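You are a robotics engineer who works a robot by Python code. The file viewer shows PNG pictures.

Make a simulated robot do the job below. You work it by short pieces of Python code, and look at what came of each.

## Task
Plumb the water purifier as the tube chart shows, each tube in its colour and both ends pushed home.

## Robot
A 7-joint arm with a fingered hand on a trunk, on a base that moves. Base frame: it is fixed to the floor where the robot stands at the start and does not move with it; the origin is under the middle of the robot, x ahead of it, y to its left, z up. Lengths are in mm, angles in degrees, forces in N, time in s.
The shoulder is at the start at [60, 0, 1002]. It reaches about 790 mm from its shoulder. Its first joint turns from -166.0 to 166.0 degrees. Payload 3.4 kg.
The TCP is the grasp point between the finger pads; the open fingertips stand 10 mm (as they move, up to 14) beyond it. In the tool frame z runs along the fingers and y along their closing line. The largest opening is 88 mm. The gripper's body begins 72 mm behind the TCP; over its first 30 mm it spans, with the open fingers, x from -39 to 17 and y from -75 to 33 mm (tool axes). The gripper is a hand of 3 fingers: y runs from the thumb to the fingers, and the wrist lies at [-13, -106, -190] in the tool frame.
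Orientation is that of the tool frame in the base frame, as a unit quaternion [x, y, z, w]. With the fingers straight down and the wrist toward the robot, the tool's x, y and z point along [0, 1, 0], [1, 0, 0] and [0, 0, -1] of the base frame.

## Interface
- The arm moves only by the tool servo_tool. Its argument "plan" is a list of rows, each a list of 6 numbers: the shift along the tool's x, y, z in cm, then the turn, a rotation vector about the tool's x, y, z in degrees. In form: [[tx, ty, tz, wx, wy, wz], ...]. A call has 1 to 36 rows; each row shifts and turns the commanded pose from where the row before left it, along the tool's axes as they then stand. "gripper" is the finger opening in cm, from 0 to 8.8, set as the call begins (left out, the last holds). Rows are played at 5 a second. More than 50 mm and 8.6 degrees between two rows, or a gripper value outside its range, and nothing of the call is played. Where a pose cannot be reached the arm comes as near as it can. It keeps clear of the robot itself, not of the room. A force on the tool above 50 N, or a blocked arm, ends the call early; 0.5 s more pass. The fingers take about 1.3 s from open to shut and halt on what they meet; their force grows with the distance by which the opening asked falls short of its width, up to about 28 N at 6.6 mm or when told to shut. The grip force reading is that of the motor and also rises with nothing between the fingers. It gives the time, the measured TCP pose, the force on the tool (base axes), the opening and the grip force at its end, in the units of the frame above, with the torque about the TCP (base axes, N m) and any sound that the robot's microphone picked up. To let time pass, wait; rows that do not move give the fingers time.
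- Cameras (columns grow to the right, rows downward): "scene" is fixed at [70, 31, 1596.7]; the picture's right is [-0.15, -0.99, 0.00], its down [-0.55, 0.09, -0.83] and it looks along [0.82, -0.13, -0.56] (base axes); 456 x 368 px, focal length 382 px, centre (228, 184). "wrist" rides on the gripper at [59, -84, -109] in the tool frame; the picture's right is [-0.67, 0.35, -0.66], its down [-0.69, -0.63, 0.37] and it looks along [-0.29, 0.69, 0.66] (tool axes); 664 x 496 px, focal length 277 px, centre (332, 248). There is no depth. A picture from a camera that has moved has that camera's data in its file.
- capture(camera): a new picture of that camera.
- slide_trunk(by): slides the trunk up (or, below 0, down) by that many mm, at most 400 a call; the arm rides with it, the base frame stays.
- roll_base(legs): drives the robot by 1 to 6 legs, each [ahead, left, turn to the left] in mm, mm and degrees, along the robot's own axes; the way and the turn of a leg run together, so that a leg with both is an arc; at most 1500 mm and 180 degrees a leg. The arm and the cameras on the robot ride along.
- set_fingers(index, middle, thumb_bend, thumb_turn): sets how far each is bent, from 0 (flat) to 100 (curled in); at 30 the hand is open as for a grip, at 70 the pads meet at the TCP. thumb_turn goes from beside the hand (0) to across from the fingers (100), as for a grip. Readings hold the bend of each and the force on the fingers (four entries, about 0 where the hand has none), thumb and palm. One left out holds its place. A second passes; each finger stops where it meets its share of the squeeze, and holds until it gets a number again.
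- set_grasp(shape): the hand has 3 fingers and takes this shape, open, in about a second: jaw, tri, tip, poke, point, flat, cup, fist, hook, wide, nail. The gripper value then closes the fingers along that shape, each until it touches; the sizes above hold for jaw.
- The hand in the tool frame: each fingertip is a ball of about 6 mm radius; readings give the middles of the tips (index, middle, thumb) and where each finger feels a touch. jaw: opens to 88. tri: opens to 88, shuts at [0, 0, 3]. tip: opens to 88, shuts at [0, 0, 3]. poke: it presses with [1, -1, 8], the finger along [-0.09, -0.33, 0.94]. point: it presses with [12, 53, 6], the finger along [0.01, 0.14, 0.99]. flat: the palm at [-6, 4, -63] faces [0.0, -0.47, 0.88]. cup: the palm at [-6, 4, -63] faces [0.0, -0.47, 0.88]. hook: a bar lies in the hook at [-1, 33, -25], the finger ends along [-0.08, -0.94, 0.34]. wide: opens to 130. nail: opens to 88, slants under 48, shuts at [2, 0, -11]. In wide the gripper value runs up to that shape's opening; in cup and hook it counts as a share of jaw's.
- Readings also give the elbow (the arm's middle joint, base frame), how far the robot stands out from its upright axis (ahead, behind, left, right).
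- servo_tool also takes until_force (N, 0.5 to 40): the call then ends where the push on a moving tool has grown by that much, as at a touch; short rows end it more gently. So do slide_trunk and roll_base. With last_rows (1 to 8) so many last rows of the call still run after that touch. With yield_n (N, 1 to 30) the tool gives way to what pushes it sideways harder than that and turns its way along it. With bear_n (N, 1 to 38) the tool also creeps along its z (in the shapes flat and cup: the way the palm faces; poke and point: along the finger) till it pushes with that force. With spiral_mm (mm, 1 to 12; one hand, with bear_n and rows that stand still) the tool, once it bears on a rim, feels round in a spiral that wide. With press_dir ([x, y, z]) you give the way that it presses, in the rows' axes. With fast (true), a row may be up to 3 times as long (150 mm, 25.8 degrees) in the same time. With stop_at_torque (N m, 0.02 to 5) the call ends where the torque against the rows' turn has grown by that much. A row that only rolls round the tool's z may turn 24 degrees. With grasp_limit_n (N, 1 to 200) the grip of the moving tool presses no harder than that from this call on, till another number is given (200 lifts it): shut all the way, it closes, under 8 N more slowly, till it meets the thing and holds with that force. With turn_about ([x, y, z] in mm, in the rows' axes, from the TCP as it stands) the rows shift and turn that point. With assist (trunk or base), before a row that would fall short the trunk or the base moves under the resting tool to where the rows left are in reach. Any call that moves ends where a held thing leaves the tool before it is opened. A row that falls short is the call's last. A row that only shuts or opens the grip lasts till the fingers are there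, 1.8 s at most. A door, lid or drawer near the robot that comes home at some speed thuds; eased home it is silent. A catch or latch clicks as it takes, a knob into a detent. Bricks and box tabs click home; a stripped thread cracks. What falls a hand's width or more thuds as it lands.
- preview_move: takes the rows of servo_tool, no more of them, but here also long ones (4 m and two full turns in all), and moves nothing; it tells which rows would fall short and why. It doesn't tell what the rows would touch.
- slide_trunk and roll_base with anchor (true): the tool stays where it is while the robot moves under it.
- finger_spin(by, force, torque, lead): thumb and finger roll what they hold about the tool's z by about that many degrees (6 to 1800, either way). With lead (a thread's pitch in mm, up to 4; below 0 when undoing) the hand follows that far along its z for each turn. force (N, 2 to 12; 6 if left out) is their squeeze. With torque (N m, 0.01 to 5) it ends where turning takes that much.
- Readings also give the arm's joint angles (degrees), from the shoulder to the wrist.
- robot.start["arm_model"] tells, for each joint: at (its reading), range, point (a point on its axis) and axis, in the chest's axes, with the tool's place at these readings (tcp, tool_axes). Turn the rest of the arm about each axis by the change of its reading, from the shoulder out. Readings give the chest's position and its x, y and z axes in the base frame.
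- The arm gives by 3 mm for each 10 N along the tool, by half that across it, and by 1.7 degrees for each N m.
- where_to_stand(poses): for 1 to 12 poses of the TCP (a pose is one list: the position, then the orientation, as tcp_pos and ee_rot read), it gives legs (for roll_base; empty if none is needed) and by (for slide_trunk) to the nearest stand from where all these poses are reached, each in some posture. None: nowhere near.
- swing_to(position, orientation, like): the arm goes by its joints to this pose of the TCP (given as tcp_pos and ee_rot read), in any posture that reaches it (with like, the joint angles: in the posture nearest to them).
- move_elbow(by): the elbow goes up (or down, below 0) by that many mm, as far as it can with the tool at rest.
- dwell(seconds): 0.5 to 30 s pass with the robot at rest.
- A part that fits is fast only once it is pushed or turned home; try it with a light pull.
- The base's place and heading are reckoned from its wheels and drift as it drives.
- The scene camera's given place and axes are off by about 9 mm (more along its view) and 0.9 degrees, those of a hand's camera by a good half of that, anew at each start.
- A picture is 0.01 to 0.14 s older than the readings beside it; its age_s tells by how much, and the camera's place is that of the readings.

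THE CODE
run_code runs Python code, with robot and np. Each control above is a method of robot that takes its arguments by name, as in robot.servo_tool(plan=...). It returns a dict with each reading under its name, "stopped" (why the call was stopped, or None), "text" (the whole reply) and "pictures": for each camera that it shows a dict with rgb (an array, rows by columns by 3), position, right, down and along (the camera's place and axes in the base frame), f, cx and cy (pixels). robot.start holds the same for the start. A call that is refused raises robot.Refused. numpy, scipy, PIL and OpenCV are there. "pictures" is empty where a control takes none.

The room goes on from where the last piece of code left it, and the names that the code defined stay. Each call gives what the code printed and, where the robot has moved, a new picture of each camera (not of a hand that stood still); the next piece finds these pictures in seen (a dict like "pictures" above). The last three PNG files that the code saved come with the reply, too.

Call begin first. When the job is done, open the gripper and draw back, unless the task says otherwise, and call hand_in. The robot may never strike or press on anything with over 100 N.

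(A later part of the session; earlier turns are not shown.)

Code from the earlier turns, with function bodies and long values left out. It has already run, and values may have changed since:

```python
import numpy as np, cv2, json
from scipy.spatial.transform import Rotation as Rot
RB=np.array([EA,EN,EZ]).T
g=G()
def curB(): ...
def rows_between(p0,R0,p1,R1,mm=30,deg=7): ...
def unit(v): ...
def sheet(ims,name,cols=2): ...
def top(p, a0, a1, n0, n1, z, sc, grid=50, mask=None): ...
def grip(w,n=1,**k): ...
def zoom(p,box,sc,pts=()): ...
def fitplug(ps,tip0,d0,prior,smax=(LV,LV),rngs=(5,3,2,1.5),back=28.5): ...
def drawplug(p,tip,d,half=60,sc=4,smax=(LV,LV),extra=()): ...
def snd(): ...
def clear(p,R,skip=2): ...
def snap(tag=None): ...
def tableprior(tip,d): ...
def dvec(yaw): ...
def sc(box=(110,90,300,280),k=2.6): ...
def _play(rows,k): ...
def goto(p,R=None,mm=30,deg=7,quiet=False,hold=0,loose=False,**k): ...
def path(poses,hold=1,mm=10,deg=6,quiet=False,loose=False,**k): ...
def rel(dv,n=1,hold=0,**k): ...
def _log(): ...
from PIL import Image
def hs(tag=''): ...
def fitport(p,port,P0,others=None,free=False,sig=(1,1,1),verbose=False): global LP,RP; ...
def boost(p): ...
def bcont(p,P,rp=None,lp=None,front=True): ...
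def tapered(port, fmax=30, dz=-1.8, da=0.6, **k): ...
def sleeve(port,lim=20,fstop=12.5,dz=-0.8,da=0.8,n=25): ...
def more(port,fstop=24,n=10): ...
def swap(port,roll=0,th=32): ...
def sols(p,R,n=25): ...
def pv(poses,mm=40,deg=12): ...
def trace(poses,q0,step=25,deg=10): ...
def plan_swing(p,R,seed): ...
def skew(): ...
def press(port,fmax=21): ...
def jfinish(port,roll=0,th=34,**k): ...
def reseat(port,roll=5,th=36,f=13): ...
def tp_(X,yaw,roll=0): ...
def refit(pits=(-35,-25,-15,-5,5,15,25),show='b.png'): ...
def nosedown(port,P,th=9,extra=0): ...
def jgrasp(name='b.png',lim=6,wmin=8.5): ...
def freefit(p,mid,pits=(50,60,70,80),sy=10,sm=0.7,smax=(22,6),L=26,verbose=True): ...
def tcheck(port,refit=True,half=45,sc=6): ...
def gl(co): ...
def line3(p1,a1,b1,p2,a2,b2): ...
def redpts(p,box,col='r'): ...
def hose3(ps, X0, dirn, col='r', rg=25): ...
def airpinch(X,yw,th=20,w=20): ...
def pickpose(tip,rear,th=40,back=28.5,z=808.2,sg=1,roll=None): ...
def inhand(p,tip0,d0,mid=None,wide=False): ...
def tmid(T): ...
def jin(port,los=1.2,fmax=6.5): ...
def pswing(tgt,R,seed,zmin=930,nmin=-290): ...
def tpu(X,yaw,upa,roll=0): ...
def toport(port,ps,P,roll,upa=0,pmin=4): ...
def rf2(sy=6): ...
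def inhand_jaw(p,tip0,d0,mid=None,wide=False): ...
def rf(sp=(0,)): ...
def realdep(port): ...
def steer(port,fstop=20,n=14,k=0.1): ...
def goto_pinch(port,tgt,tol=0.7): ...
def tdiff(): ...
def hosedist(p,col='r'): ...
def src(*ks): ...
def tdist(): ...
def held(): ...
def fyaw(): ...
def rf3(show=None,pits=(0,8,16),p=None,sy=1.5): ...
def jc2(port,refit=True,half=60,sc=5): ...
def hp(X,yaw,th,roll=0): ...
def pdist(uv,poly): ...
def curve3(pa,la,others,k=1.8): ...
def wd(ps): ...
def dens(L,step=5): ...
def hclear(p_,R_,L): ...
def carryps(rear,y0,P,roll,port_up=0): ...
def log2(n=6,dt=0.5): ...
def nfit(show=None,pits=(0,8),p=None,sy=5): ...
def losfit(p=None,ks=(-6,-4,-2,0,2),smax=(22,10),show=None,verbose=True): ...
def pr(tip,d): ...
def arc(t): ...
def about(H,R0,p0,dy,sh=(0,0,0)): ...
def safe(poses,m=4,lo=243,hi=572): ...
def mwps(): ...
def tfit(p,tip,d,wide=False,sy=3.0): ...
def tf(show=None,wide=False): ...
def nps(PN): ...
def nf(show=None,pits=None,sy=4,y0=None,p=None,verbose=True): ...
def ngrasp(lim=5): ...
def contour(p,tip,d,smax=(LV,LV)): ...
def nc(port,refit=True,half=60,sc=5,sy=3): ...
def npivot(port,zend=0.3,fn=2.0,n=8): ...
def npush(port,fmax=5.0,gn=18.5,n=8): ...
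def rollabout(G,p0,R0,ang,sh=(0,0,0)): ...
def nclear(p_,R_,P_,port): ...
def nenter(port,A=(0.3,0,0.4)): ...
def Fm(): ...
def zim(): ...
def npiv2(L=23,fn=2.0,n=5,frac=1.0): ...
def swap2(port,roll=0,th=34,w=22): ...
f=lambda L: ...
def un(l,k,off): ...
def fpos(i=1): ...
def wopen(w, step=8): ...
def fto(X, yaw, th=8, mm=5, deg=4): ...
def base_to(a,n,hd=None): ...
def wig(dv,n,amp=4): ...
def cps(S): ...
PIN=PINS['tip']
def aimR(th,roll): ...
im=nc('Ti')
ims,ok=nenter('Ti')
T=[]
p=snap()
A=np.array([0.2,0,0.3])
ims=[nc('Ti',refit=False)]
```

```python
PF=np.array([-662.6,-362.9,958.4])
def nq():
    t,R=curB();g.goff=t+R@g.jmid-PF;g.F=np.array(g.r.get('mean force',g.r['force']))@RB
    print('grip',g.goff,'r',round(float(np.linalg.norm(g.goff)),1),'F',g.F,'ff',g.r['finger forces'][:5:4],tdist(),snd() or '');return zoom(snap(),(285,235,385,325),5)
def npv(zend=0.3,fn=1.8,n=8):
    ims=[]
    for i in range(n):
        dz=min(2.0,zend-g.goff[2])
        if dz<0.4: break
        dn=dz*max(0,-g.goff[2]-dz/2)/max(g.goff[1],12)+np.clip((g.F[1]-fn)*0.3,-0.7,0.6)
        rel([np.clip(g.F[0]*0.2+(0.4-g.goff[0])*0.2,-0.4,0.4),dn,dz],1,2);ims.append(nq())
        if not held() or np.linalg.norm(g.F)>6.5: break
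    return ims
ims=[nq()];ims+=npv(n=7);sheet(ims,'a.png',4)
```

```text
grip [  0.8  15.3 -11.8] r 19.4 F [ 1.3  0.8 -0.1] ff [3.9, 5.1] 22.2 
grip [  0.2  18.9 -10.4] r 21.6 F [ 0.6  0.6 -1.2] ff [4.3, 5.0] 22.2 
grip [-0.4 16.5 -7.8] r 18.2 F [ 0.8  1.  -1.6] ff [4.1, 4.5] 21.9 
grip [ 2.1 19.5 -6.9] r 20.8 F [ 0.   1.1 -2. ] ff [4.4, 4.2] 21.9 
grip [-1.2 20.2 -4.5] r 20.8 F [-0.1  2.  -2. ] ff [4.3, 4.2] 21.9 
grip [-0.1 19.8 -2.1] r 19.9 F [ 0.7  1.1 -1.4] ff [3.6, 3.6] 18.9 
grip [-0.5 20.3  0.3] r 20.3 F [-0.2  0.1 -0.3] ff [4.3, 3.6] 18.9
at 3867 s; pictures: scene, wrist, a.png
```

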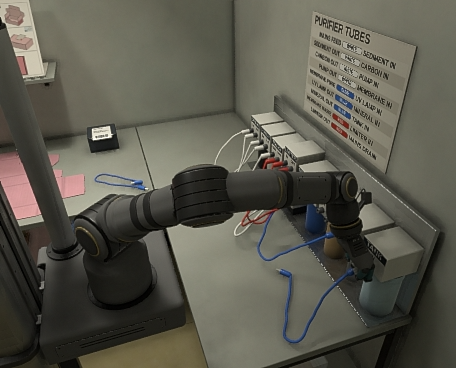

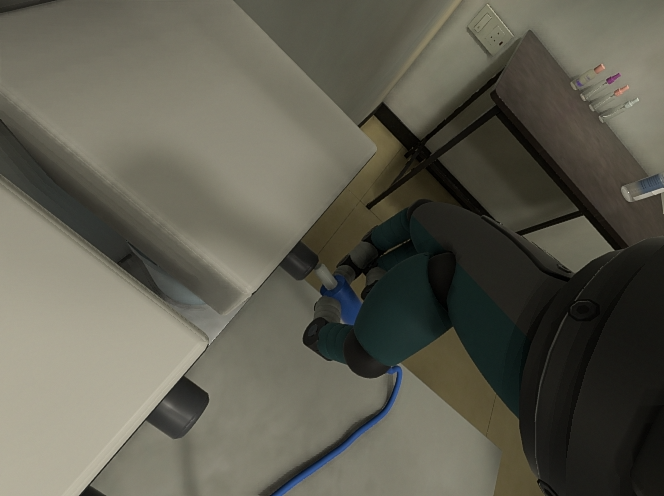

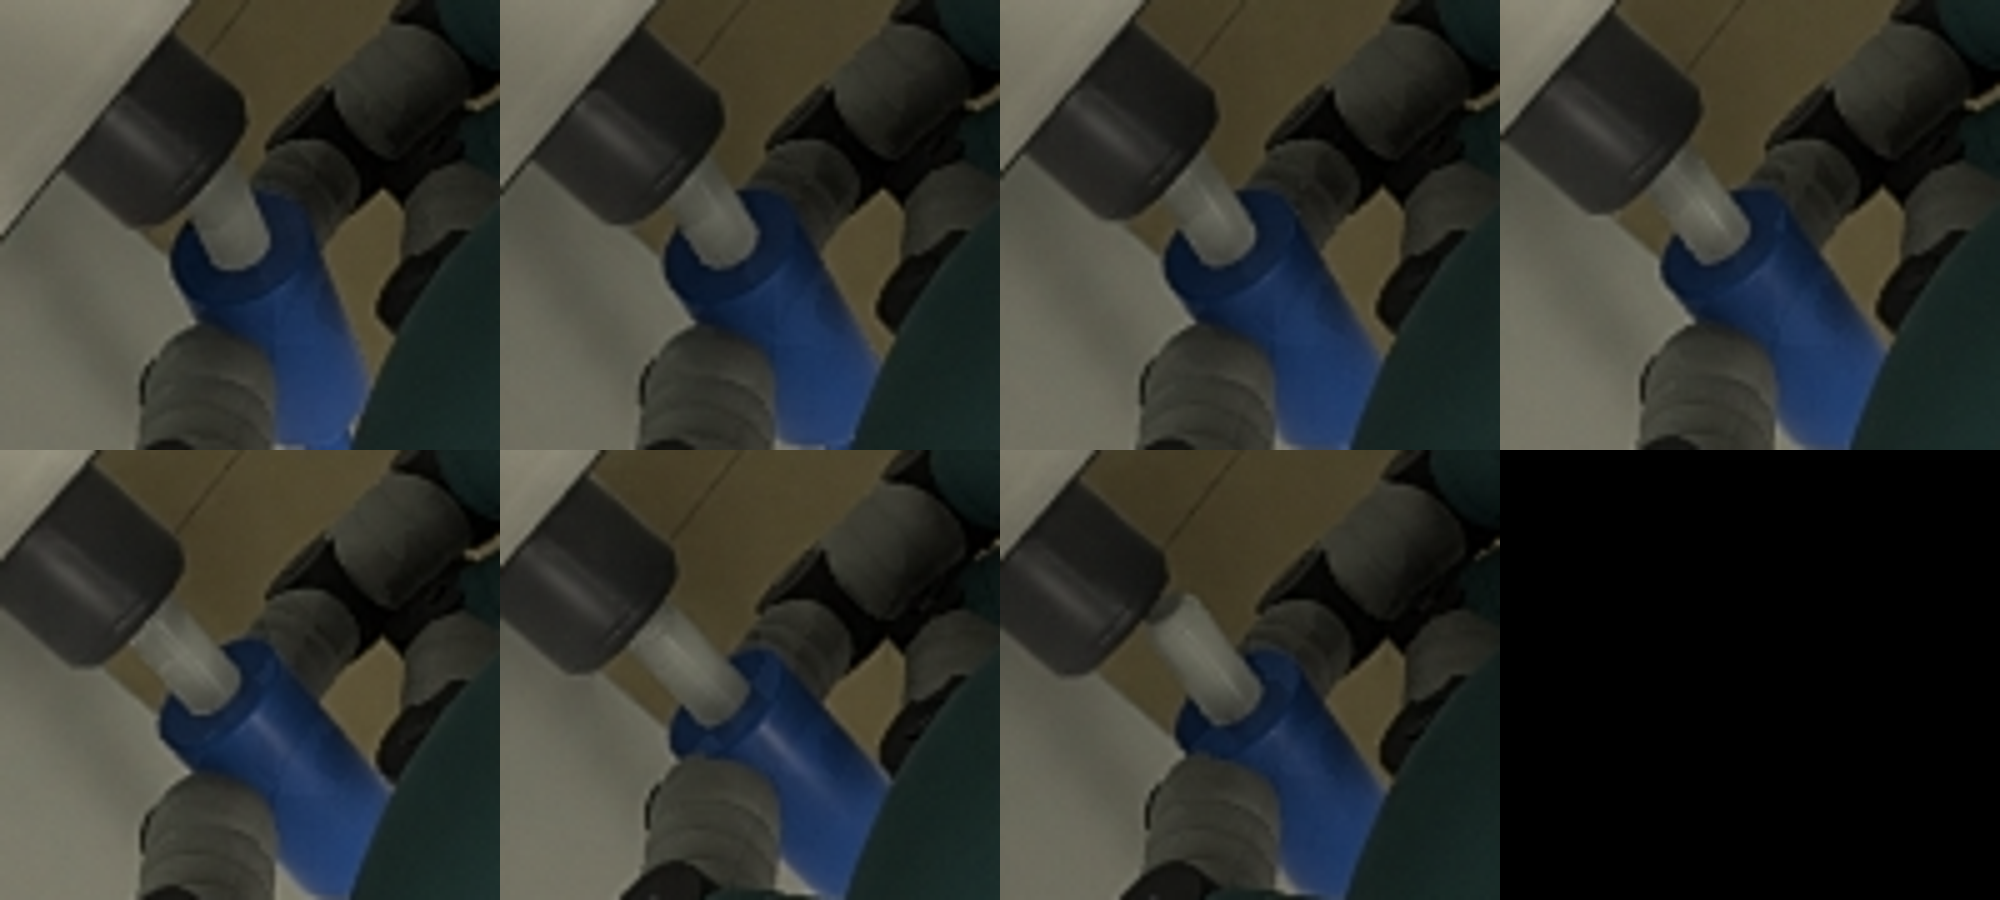

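```python
hs();print(g.r['fingertips']);p=snap()
t=g.r.get('touch');g.jmid=(np.array(t[0])+np.array(t[2]))/2;g.L=21;print(g.jmid)
ims=[nf(p=p,pits=(pit,),sy=5) for pit in (-5,-14)]
sheet(ims,'a.png',2)
```

```text
t 3867.1 w 5.3 ff 5.4 [4.3, 0.1, 0.1, 0.0, 3.6] touch [[2.1, 5.0, -9.2], None, [2.9, -7.1, -13.3]] tips [2.9, 7.3, -11.5] [2.5, -11.6, -12.3] 
[[2.9, 7.3, -11.5], [-6.7, -2.7, -47.8], [2.5, -11.6, -12.3]]
[  2.5  -1.  -11.2]
nf [ 21.8  -1.9 -17.7] pitch -15.6 yaw -3.1 L 20.4 c 11.9 td 18.9 [4.3, 0.1, 0.1, 0.0, 3.6] t 3867.1
nf [ 21.5  -2.5 -18.3] pitch -18.0 yaw -5.5 L 20.2 c 11.7 td 18.9 [4.3, 0.1, 0.1, 0.0, 3.6] t 3867.1
at 3867 s; pictures: a.png
```

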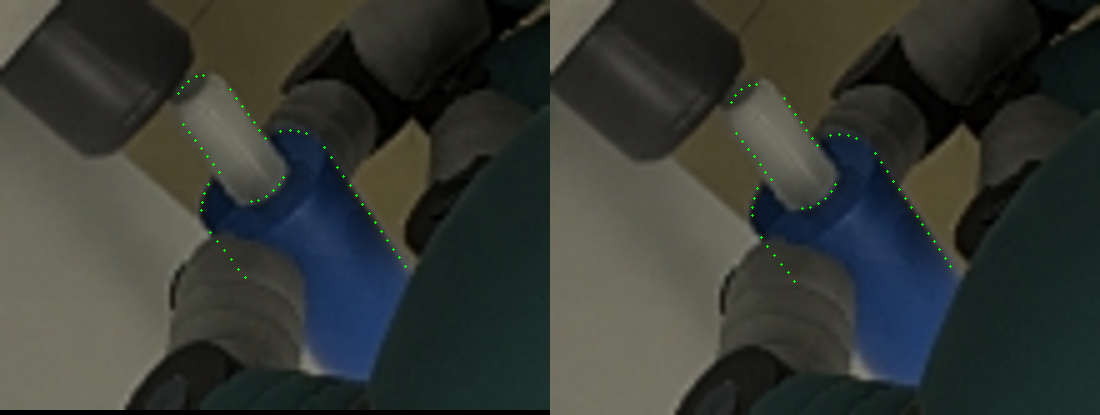

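```python
ps=[hp(PF+[0,55,-15],-5,9,10),hp((-650,-270,880),-5,8,3),hp((-640,-245,830),-3,6,0),hp((-638,-240,813),0,6,0)]
path(safe(ps),mm=10,deg=4,hold=1);hs();print(held(),tdist())
sheet([zim(),sc((200,210,410,360),3.2)],'a.png',2)
```

```text
Traceback (most recent call last):
  File "code519", line 2, in <module>
    path(safe(ps),mm=10,deg=4,hold=1);hs();print(held(),tdist())
         ~~~~^^^^
  File "code413", line 9, in safe
    return _safe0(poses,m)
  File "code100", line 23, in safe
    if c[0]<m: raise Short('clearance %s at %s'%(c,p0+(np.array(p1)-p0)*t))
               ^^^^^^^^^^^^^^^^^^^^^^^^^^^^^^^^^^^^^^^^^^^^^^^^^^^^^^^^^^^^
Short: clearance (1.3, 13, 26) at [-647.1 -262.3  854.3]
at 3867 s; pictures: none, as the robot has not moved
```

```python
ps=[hp(PF+[0,60,-12],-5,10,10),hp((-650,-240,900),-5,10,3),hp((-630,-212,840),-3,8,0),hp((-625,-208,813),0,6,0)]
print([clear(*x) for x in ps],wd(ps))
path(safe(ps),mm=10,deg=4,hold=1);hs();print(held(),tdist())
sheet([zim(),sc((200,210,410,360),3.2)],'a.png',2)
```

```text
[(50.7, 13, 0), (48.0, 13, 26), (44.3, 13, 26), (28.1, 5, 'table')] [422, 357, 342, 347]
t 3872.5 B [-625.1 -207.7  801.3] F [ 0.9  1.2 -0.1] w 5.3 ff 5.5 q [ 44.  57.  44. 120.  80. -69. -18.] 
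 t 3872.5 w 5.3 ff 5.5 [3.7, 0.1, 0.0, 0.0, 3.6] touch [[3.4, 5.8, -11.3], None, [3.4, -7.8, -11.9]] tips [2.9, 7.3, -11.5] [2.5, -11.6, -12.3] 
True 18.9
at 3874 s; pictures: scene, wrist, a.png
```

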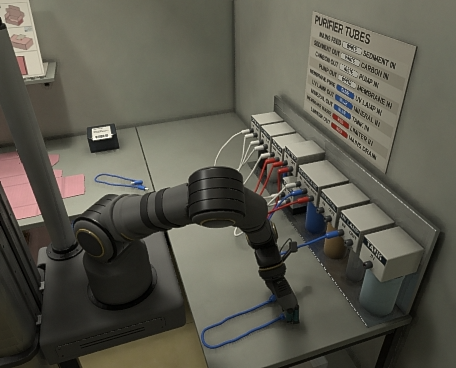

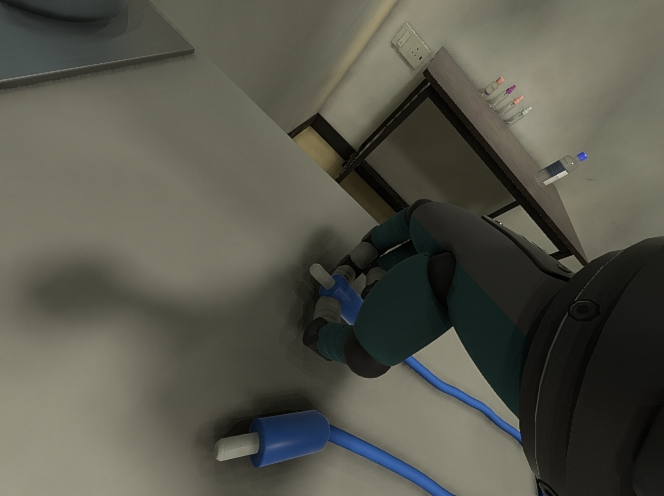

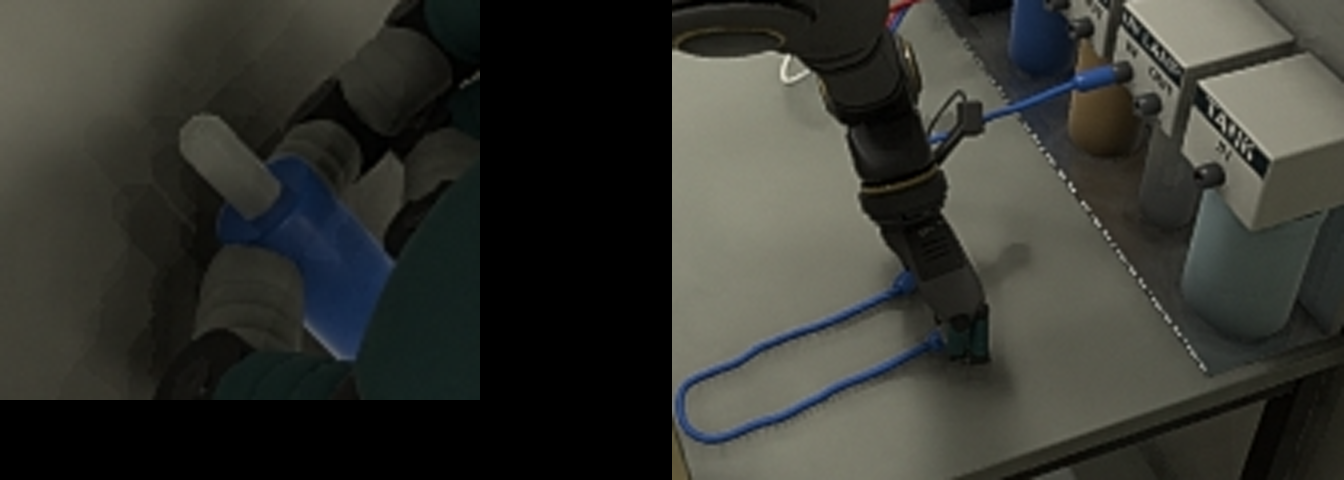

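```python
rel([0,0,-6],6,0,until_force=1.5);grip(26,3,grasp_limit_n=200);rel([0,0,12],2,2);pb=snap()
t0,R0=curB();c0=t0+R0@PIN
tp,d,c=fitplug([pb],np.array([c0[0],c0[1]-21,807.7]),dvec(3),tableprior,smax=(22,8),rngs=(7,4,2,1.5));print(tp,d,c,c0)
Image.fromarray(drawplug(boost(pb),tp,d,half=75,sc=4,smax=(22,8))).save('a.png')
```

```text
[-620.9 -231.3  807.7] [ 0.1 -1.  -0. ] 5.672704578684199 [-623.3 -208.2  818.6]
at 3881 s; pictures: scene, wrist, a.png
```

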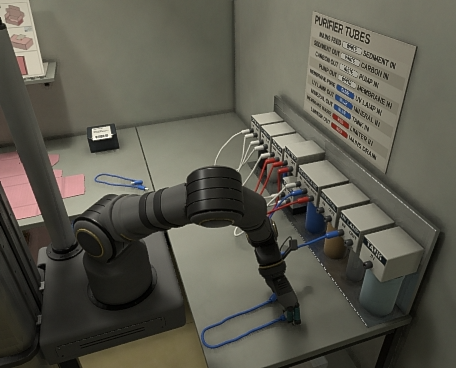

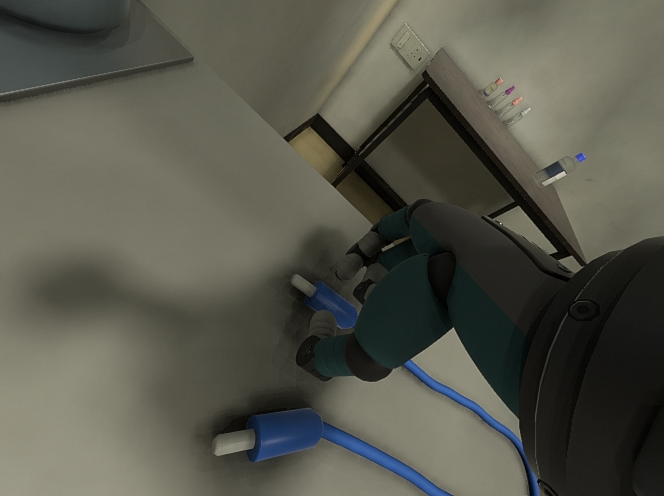

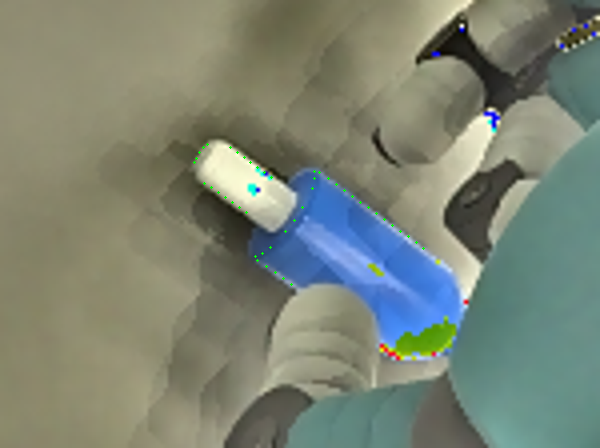

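```python
g.pl=(tp,d,4,27,1);ok=ngrasp(8)
if ok and held():
    ps=[hp((-635,-212,860),0,10,0),hp((-652,-245,920),-2,16,8),hp(PF+[0,52,-8],-2,18,15)]
    path(safe(ps),mm=20,deg=6,hold=1,quiet=True);g.P=PF.copy();g.P0=PF.copy();im=nf(sy=2.5)
    R=aimR(18,15);goto(PF+[0,12,-2]-R@g.tip,R,mm=8,deg=4,hold=1,quiet=True);sheet([im,nc('Ti',sy=2.5)],'a.png',2)
```

```text
[-0.8 -0.6 -1.5] [806.3 807.5]
down t 3884.1 w 26.5 ff 0.0 [0.1, 1.5, 0.0, 0.1, 0.1] touch [None, [-9.5, 0.5, -19.7], None] tips [0.3, 19.3, -10.7] [0.8, -19.6, -11.9] stopped in row 10: the force on the tool changed by as much as was asked; the commanded pose now lies on the row's line, as far along as the tool got
shut t 3887.0 w 11.2 ff 7.8 [7.4, 0.1, 0.0, 0.1, 6.8] touch [[3.5, 6.6, -10.2], None, [2.2, -9.1, -12.0]] tips [2.9, 8.9, -11.3] [2.2, -13.2, -11.9] 
[-0.8  0.5 -2.8]
touch [  3.2   6.  -12.1   1.9  -9.1 -13.1]
nf [ 28.5  -3.3 -12.9] pitch -1.6 yaw -2.7 L 26.0 c 12.2 td 23.4 [6.1, 0.1, 0.0, 0.0, 5.9] t 3890.1
nf [ 27.7  -3.  -15.9] pitch -8.2 yaw -2.4 L 25.5 c 9.1 td 22.5 [5.9, 0.0, 0.0, 0.0, 5.7] t 3892.8
off [-0.7 13.1 -0.9] dir [ 1. 28.] grip [ -1.3  35.4 -12.5] | pitch -11.0 yaw -4.4 c 9.3 | P [-662.1 -364.3  958.6] 1.2 | F [-0.3 -0.2 -0.3] ff [6.0, 5.9] 22.5
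at 3894 s; pictures: scene, wrist, b.png, a.png
```

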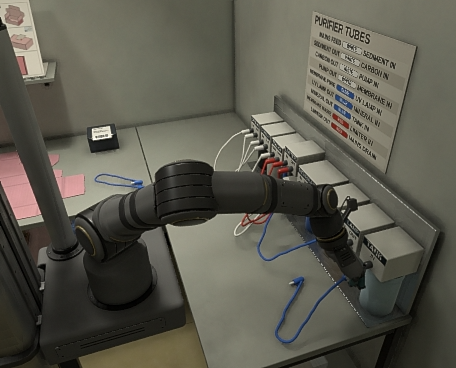

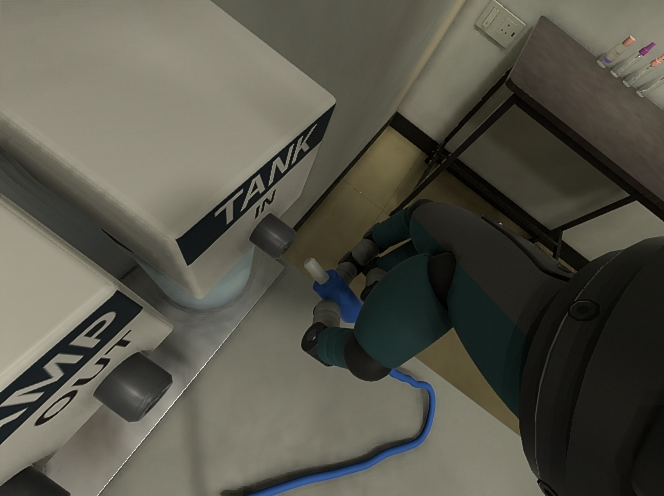

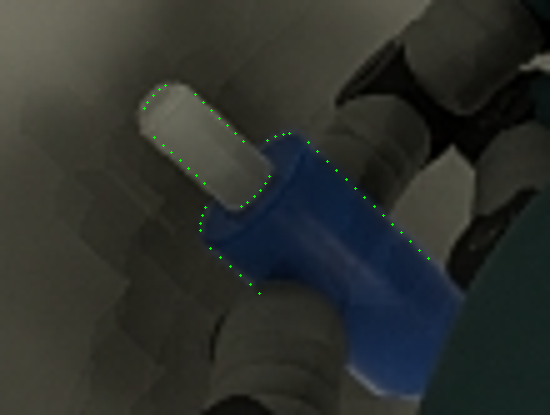

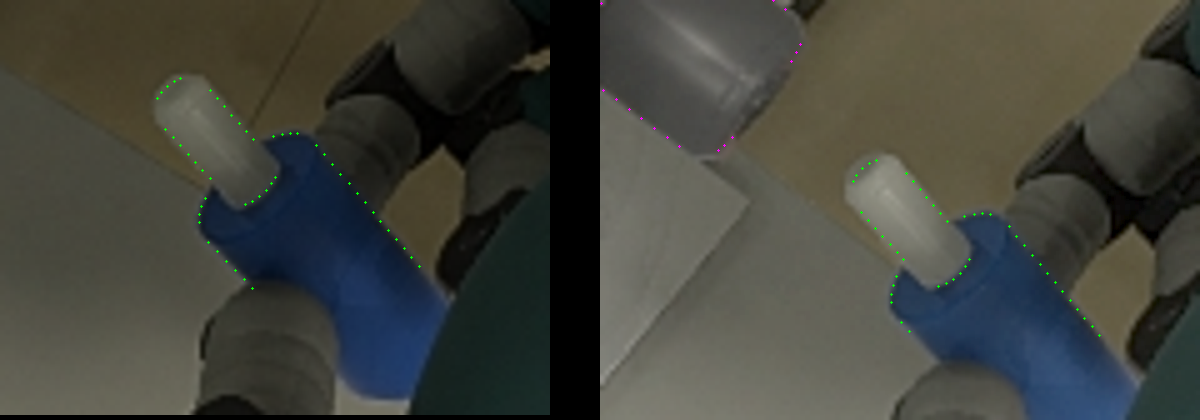

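```python
def relrot(dp,ax,ang,C,hold=2,n=1):
    t,R=curB();Q=Rot.from_rotvec(np.array(ax,float)*np.radians(ang)).as_matrix();t1=C+Q@(t-C)+np.array(dp,float)
    _play(rows_between(t,R,t1,Q@R,max(np.linalg.norm(t1-t)/n,0.1)+0.01,abs(ang)/n+0.01)+[[0]*6]*hold,{})
g.tip=np.array([27.6,-3.3,-16.3]);g.dir=unit([np.cos(np.radians(9.2)),-0.055,-np.sin(np.radians(9.2))]);g.P0=np.array([-662.3,-363.8,958.5])
ims=[]
def aim(t):
    d=curB()[1]@g.dir;return -d*t+np.array([0.1,0,0.0])
for i in range(4):
    rel((aim(4.5)-g.off)*(0.9 if i==0 else 0.6),2 if i==0 else 1,1);ims.append(nc('Ti',refit=False))
    if i and np.linalg.norm(np.cross(g.off,curB()[1]@g.dir))<0.7: break
PF=g.P.copy();d=curB()[1]@g.dir
if np.linalg.norm(np.cross(g.off,d))<1.2:
    for i in range(7):
        rel(d*1.4,1,2);ims.append(nc('Ti',refit=False))
        if g.F@-d>1.3 or g.off@d>3.4 or not held(): break
hs();sheet(ims[-6:],'a.png',3)
```

```text
off [-1.4  4.3 -4.8] dir [ 0.3 26.2] grip [ -2.   27.  -16.2] | pitch -9.2 yaw -3.1 c 9.3 | P [-661.9 -363.9  960.4] 6.2 | F [ 0.2  0.2 -0.7] ff [5.9, 5.8] 22.5 
off [-0.5  3.7 -3.3] dir [ 0.3 26.2] grip [ -1.1  26.5 -14.7] | pitch -9.2 yaw -3.1 c 9.3 | P [-661.7 -363.   961.4] 6.5 | F [ 0.5 -0.3 -0.5] ff [6.1, 5.9] 22.5 
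off [ 0.1  4.2 -1.5] dir [ 0.3 26.2] grip [ -0.5  26.9 -12.9] | pitch -9.2 yaw -3.1 c 9.3 | P [-661.  -363.4  959.9] 6.2 | F [-0.3  0.2  1.1] ff [6.4, 6.3] 22.5 
off [ 0.4  2.7 -0.1] dir [ 0.3 26.2] grip [ -0.2  25.4 -11.5] | pitch -9.2 yaw -3.1 c 9.3 | P [-661.7 -364.2  959.5] 6.2 | F [ 0.2  0.  -0.1] ff [6.4, 6.3] 22.5 
off [0.7 1.5 0.6] dir [ 0.3 26.2] grip [  0.1  24.3 -10.8] | pitch -9.2 yaw -3.1 c 9.3 | P [-661.2 -363.2  960.7] 6.0 | F [-0.3  0.3 -0.2] ff [6.3, 6.3] 22.5 
off [ 0.3 -0.5 -0.7] dir [ 0.3 26.2] grip [ -0.3  22.3 -12.1] | pitch -9.2 yaw -3.1 c 9.3 | P [-660.7 -364.   960.3] 4.6 | F [-0.  -0.   0.1] ff [6.3, 6.2] 22.5 
off [ 0.6 -1.   0.6] dir [ 0.3 26.2] grip [  0.   21.7 -10.8] | pitch -9.2 yaw -3.1 c 9.3 | P [-660.9 -362.8  960.3] 4.6 | F [ 0.2 -0.4 -0.8] ff [6.4, 6.2] 22.5 
off [ 1.2 -1.8  1.7] dir [ 0.3 26.2] grip [ 0.6 20.9 -9.7] | pitch -9.2 yaw -3.1 c 9.3 | P [-660.9 -362.3  959.7] 3.5 | F [ 0.3  2.3 -1.4] ff [6.4, 5.6] 22.7 
 t 3901.6 w 10.1 ff 7.8 [6.4, 0.0, 0.0, 0.1, 5.6] touch [[3.1, 6.2, -11.0], None, [2.4, -8.2, -13.3]] tips [2.6, 9.5, -10.6] [1.9, -13.2, -12.2]
at 3902 s; pictures: scene, wrist, a.png
```

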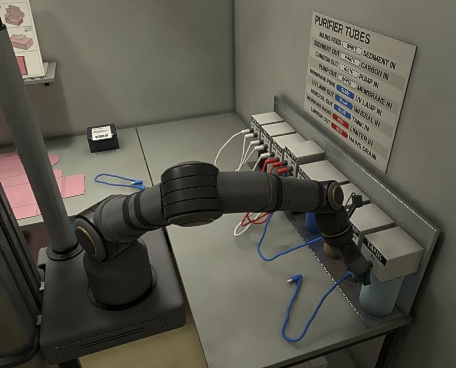

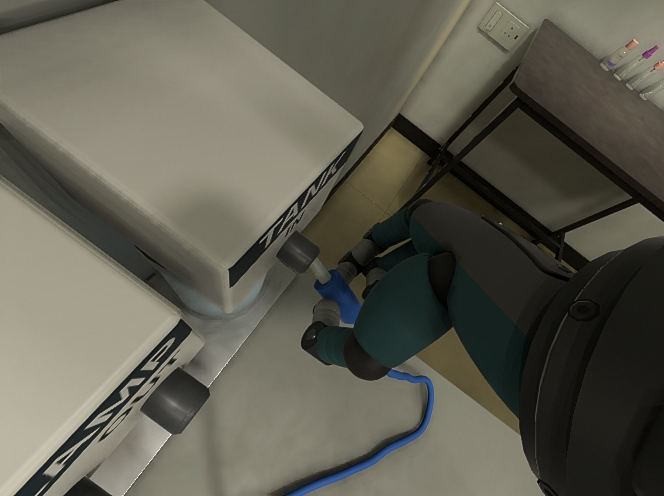

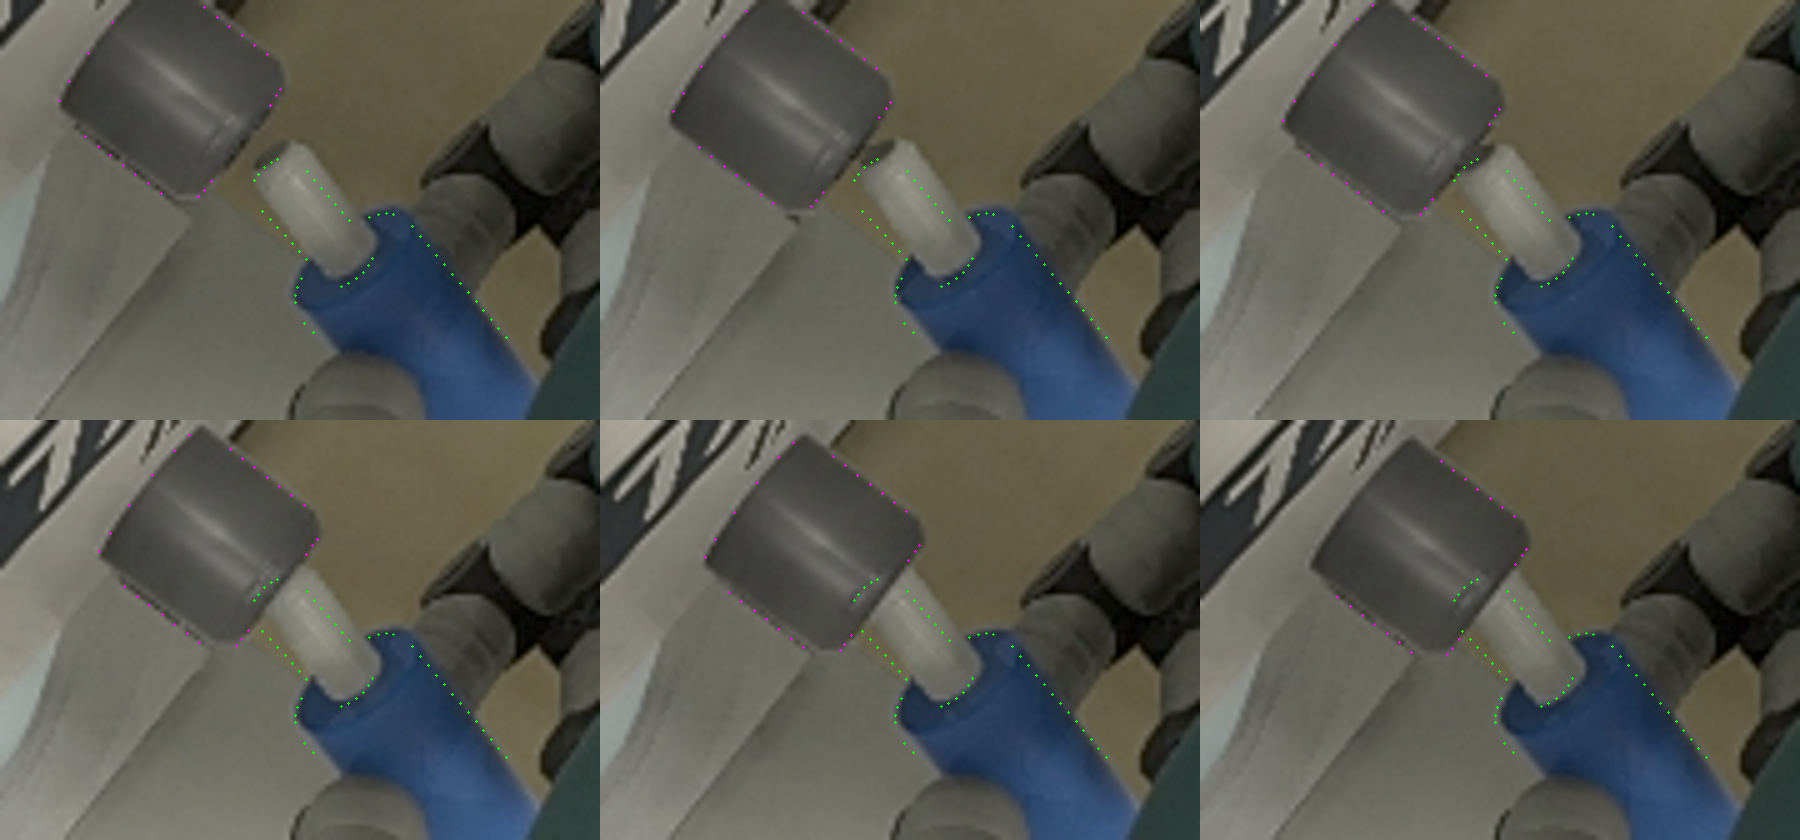

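```python
rel(-d*5.5,1,1);g.P0=np.array([-661.4,-363.4,959.8]);ims=[nc('Ti',sy=2.5)]
for i in range(4):
    rel((aim(3.5)-g.off)*(0.85 if i==0 else 0.6),1,1);ims.append(nc('Ti',sy=2.5))
    if np.linalg.norm(np.cross(g.off,curB()[1]@g.dir))<0.7: break
sheet(ims[-6:],'a.png',3)
```

```text
off [-1.1  3.  -0.8] dir [-0.8 30.5] grip [ -0.6  24.8 -13.7] | pitch -14.1 yaw -3.3 c 9.4 | P [-659.6 -363.3  962.2] 6.2 | F [0.1 0.6 0.4] ff [6.1, 6.1] 22.0 
off [-0.8  2.7 -2.2] dir [-0.8 30.4] grip [ -0.4  24.6 -15.1] | pitch -14.0 yaw -3.4 c 9.0 | P [-660.  -362.8  961.7] 7.7 | F [ 0.5 -0.2 -0.6] ff [6.1, 6.0] 22.0 
off [-1.   2.8 -2.6] dir [-0.8 30.6] grip [ -0.6  24.7 -15.5] | pitch -14.3 yaw -3.5 c 9.4 | P [-660.  -362.8  961.9] 6.8 | F [ 0.5 -0.6 -0.7] ff [6.1, 6.0] 22.0 
off [-0.4  2.7 -2.3] dir [-0.7 30.5] grip [ -0.   24.5 -15.2] | pitch -14.1 yaw -3.5 c 8.4 | P [-659.8 -362.6  962.5] 11.2 | F [-0.6 -0.4 -0.2] ff [6.1, 6.1] 22.0 
off [3.8 3.2 1.3] dir [-0.8 31. ] grip [  4.3  24.8 -11.8] | pitch -14.7 yaw -3.6 c 8.9 | P [-660.6 -363.1  960.5] 6.3 | F [ 0.5  0.2 -0.1] ff [6.0, 6.0] 22.0
at 3906 s; pictures: scene, wrist, a.png
```

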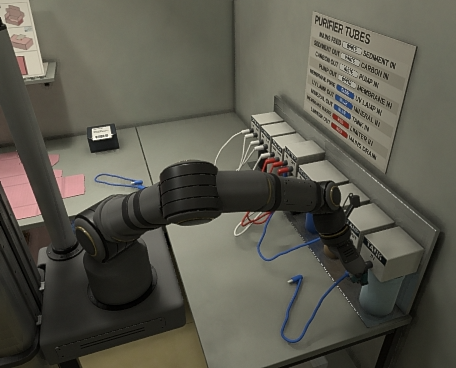

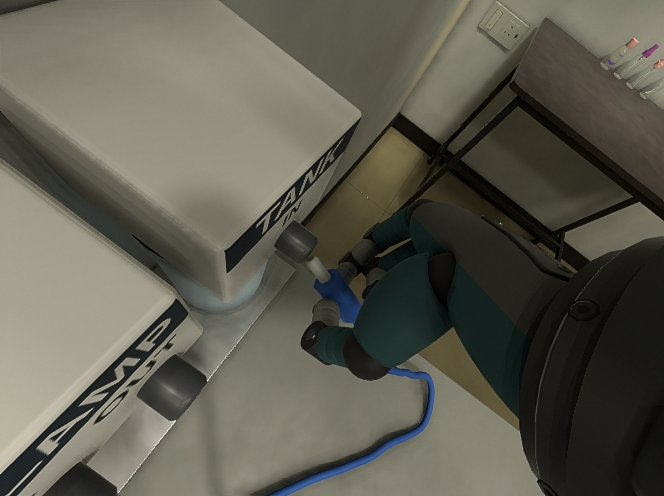

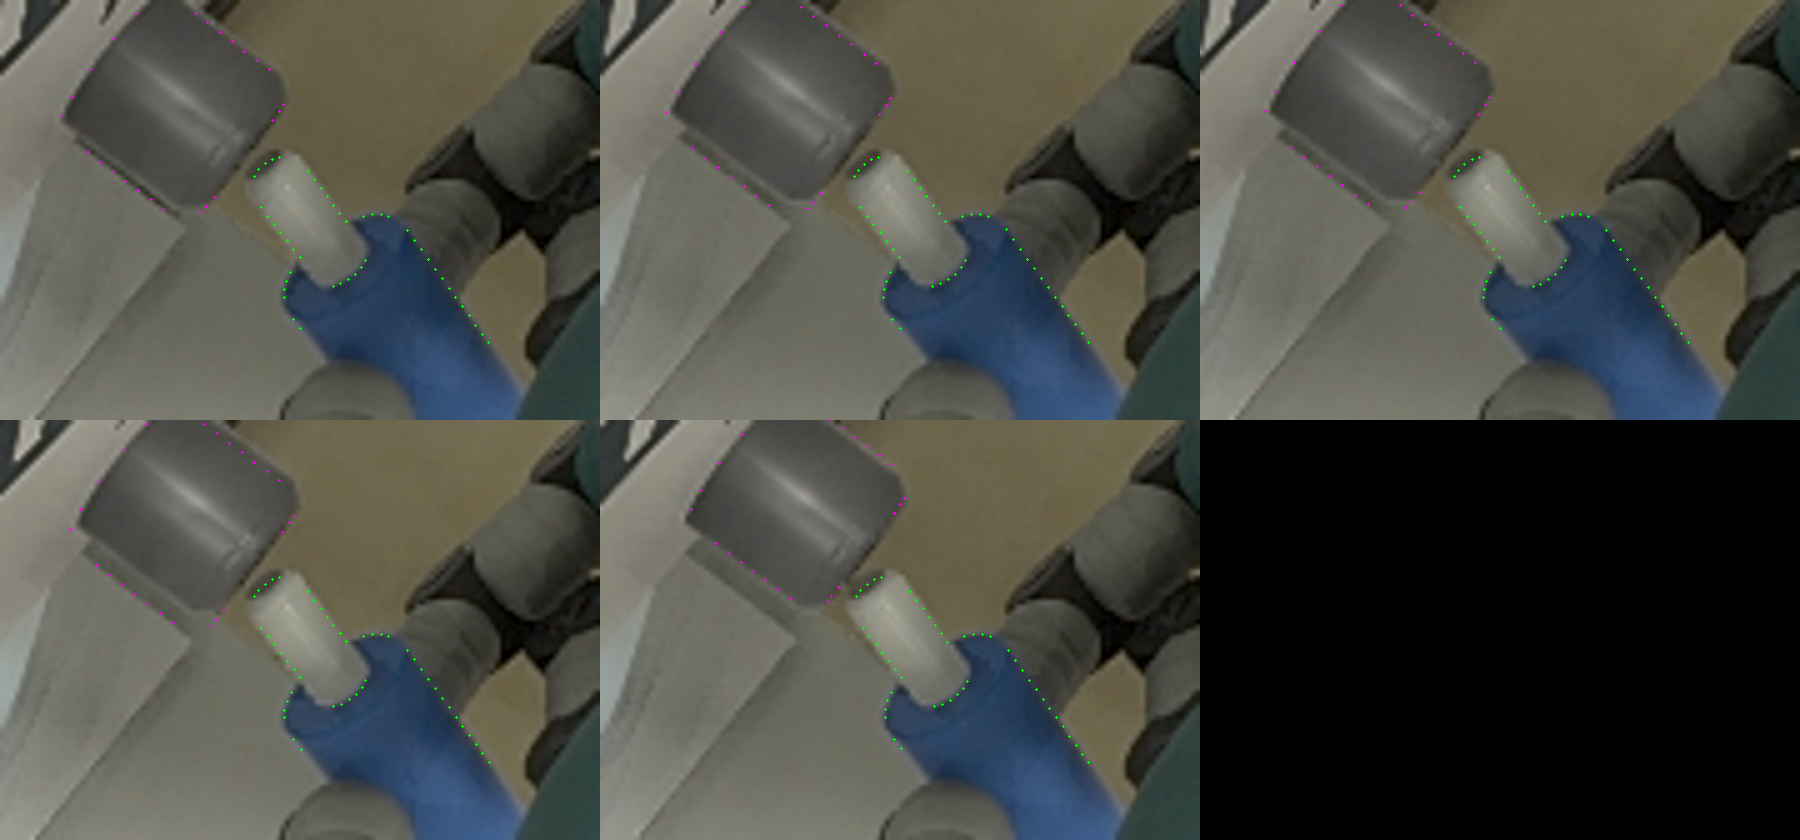

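```python
_bcont0=bcont;_fitport0=fitport;g.oneside=True
def bcont(p,P,rp=None,lp=None,front=True):
    X,N=_bcont0(p,P,rp,lp,front)
    if getattr(g,'oneside',False): k=N[:,0]<0.3;return X[k],N[k]
    return X,N
def fitport(p,port,P0,others=None,free=False,sig=(1,1,1),verbose=False):
    if getattr(g,'oneside',False): sig=(2.5,2,0.05)
    return _fitport0(p,port,P0,others,free,sig,verbose)
g.P0=np.array([-661.7,-363.3,959.2]);ims=[nc('Ti',sy=2.5)]
for i in range(5):
    rel((aim(3.0)-g.off)*(0.8 if i==0 else 0.55),1,2);ims.append(nc('Ti',sy=2.5))
    if np.linalg.norm(np.cross(g.off,curB()[1]@g.dir))<0.8: break
d=curB()[1]@g.dir
if np.linalg.norm(np.cross(g.off,d))<1.2:
    for i in range(7):
        rel(d*1.3,1,2);ims.append(nc('Ti',refit=False))
        if g.F@-d>1.3 or g.off@d>3.4 or not held(): break
hs();sheet(ims[-6:],'a.png',3)
```

```text
off [3.8 3.3 2.6] dir [-0.8 31. ] grip [  4.3  25.  -10.5] | pitch -14.7 yaw -3.6 c 9.1 | P [-660.6 -363.3  959.2] 5.5 | F [ 0.5  0.2 -0.1] ff [6.0, 6.0] 22.0 
off [ 1.2  3.1 -0.1] dir [-0.9 31.3] grip [  1.8  24.6 -13.4] | pitch -15.1 yaw -3.5 c 8.2 | P [-663.3 -362.8  959.2] 7.1 | F [-0.  -0.   0.2] ff [6.0, 5.9] 22.0 
off [-0.5  3.4 -1.5] dir [-1.1 31.9] grip [  0.1  24.8 -15.1] | pitch -15.8 yaw -3.6 c 8.9 | P [-662.9 -363.8  959.2] 5.5 | F [-0.2 -0.2  0.1] ff [6.1, 6.0] 22.0 
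off [-1.5  2.4 -3.1] dir [-1.2 32.3] grip [ -0.9  23.7 -16.8] | pitch -16.3 yaw -3.6 c 8.3 | P [-662.4 -362.4  959.2] 4.6 | F [ 0.2 -0.1  0.1] ff [6.0, 5.8] 22.0 
off [ 0.2  3.3 -2.1] dir [-1.  32.4] grip [  0.8  24.5 -16. ] | pitch -16.4 yaw -3.9 c 8.8 | P [-660.6 -363.5  959.2] 3.0 | F [-0.4  0.2 -0.5] ff [6.0, 5.8] 22.0 
off [0.4 1.7 0. ] dir [-1.  32.4] grip [  1.   22.9 -13.8] | pitch -16.4 yaw -3.9 c 8.8 | P [-662.4 -363.1  959.2] 5.5 | F [0. 0. 0.] ff [6.2, 6.2] 23.2 
off [-0.3  0.8 -0.5] dir [-1.  32.4] grip [  0.3  22.  -14.3] | pitch -16.4 yaw -3.9 c 8.8 | P [-661.8 -363.2  959.2] 3.9 | F [-0.2  0.2 -0.4] ff [6.6, 6.5] 21.3 
off [ 0.2 -0.4  1.4] dir [-1.  32.4] grip [  0.7  20.8 -12.5] | pitch -16.4 yaw -3.9 c 8.8 | P [-661.6 -363.   959.2] 0.6 | F [-0.1 -0.  -0.2] ff [6.6, 6.4] 22.4 
off [ 0.6 -1.6  1.4] dir [-1.  32.4] grip [  1.2  19.6 -12.5] | pitch -16.4 yaw -3.9 c 8.8 | P [-661.5 -362.1  959.2] 1.3 | F [ 0.1  0.1 -0.4] ff [2.1, 2.6] 10.2 
 t 3913.1 w 1.0 ff 8.0 [2.1, 2.6, 0.1, 0.0, 2.6] touch [[2.4, 0.8, -14.8], [-4.6, 1.9, -27.7], [1.8, -5.1, -15.8]] tips [3.6, 3.1, -11.9] [2.7, -7.1, -12.6]
at 3914 s; pictures: scene, wrist, a.png
```

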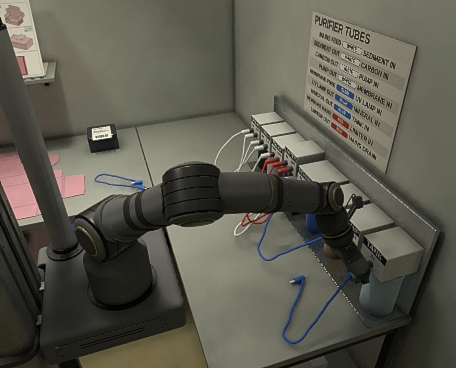

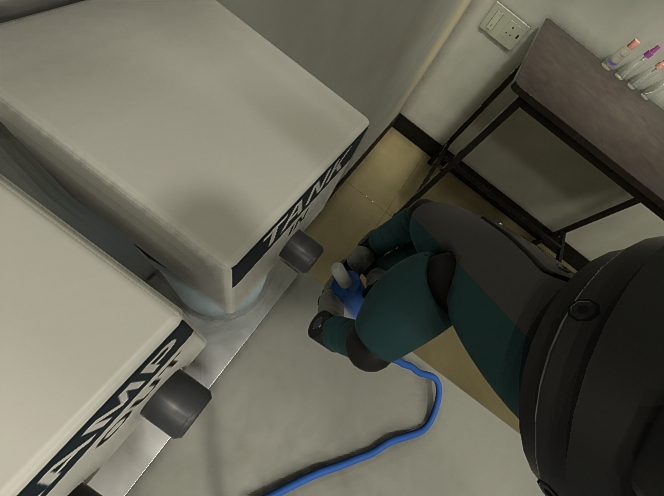

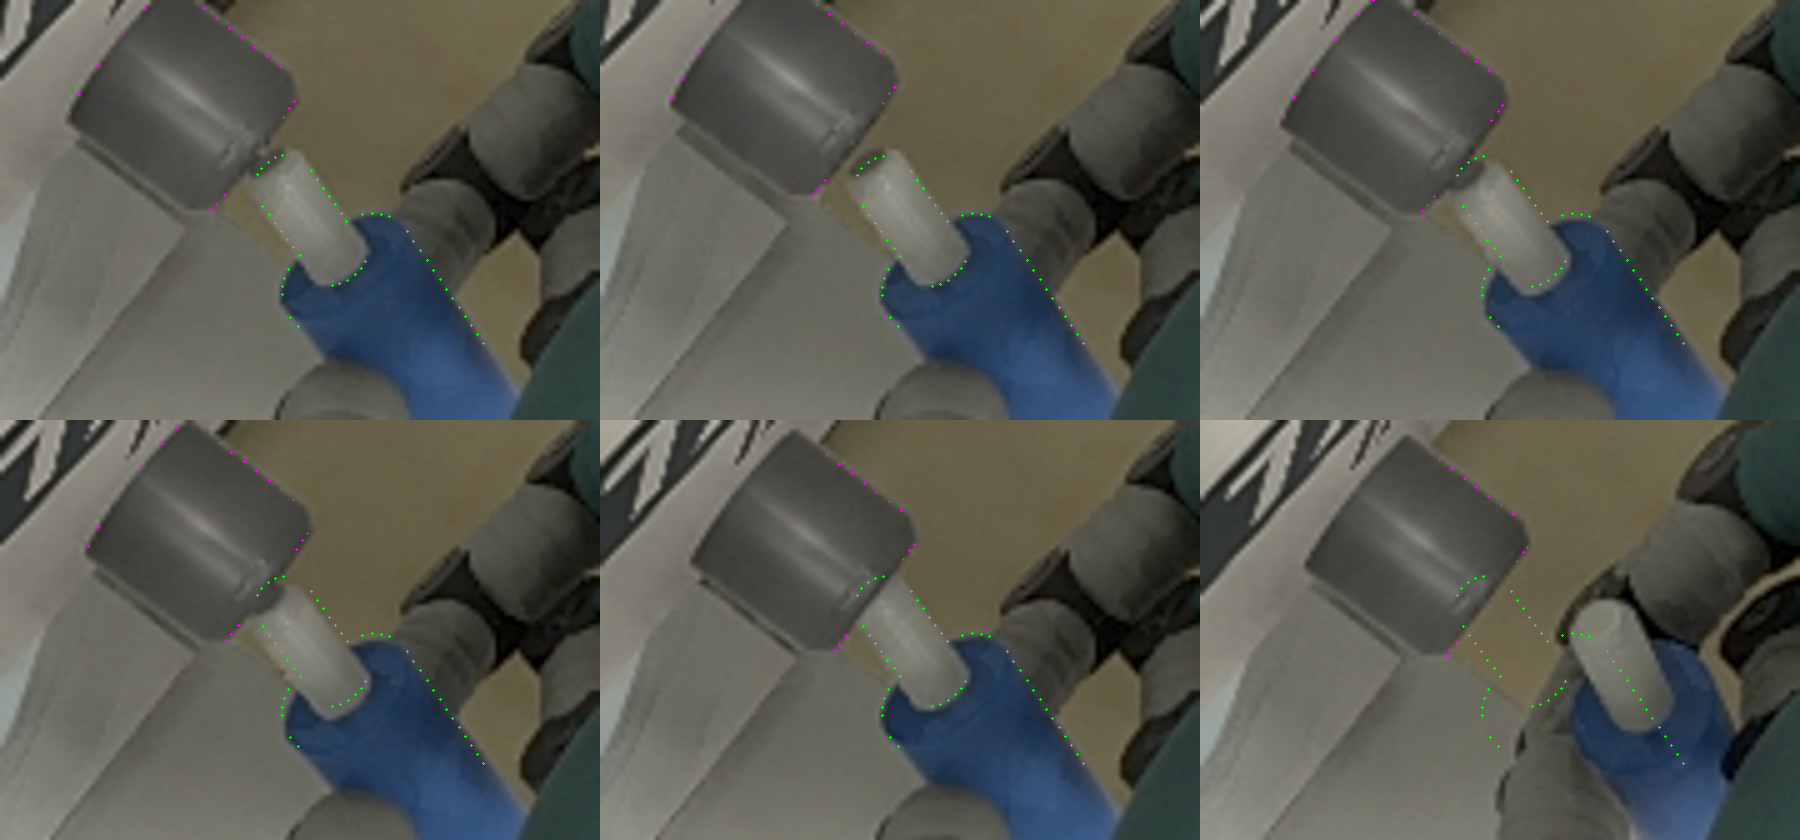

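```python
g.oneside=False
ps=[hp(PF+[0,60,-12],-5,14,10),hp((-650,-240,900),-5,14,3),hp((-630,-215,840),-3,8,0),hp((-625,-210,815),0,4,0)]
path(safe(ps),mm=10,deg=4,hold=1);hs();rel([0,0,-10],8,0,until_force=1.5);hs();grip(26,3,grasp_limit_n=200);rel([0,0,35],3,2);pb=snap()
sheet([top(pb,-700,-500,-300,-120,807.7,3,20),sc((190,210,400,360),3.2)],'a.png',2)
```

```text
t 3922.2 B [-626.4 -210.2  806.3] F [-0.1 -0.5  1.5] w 0.0 ff 7.9 q [ 43.  56.  44. 118.  83. -69. -21.] 
 t 3922.2 w 0.0 ff 7.9 [0.0, 2.8, 0.1, 0.0, 0.3] touch [None, [-5.6, 2.4, -26.1], None] tips [4.1, 2.7, -10.6] [2.1, -6.3, -11.6] 
 t 3923.6 w 0.0 ff 8.5 [0.0, 2.8, 0.0, 0.1, 0.1] touch [None, [-5.5, 2.9, -25.3], None] tips [5.1, 0.8, -11.2] [3.5, -6.0, -10.8] stopped in row 2: the force on the tool changed by as much as was asked; the commanded pose now lies on the row's line, as far along as the tool got
at 3927 s; pictures: scene, wrist, a.png
```

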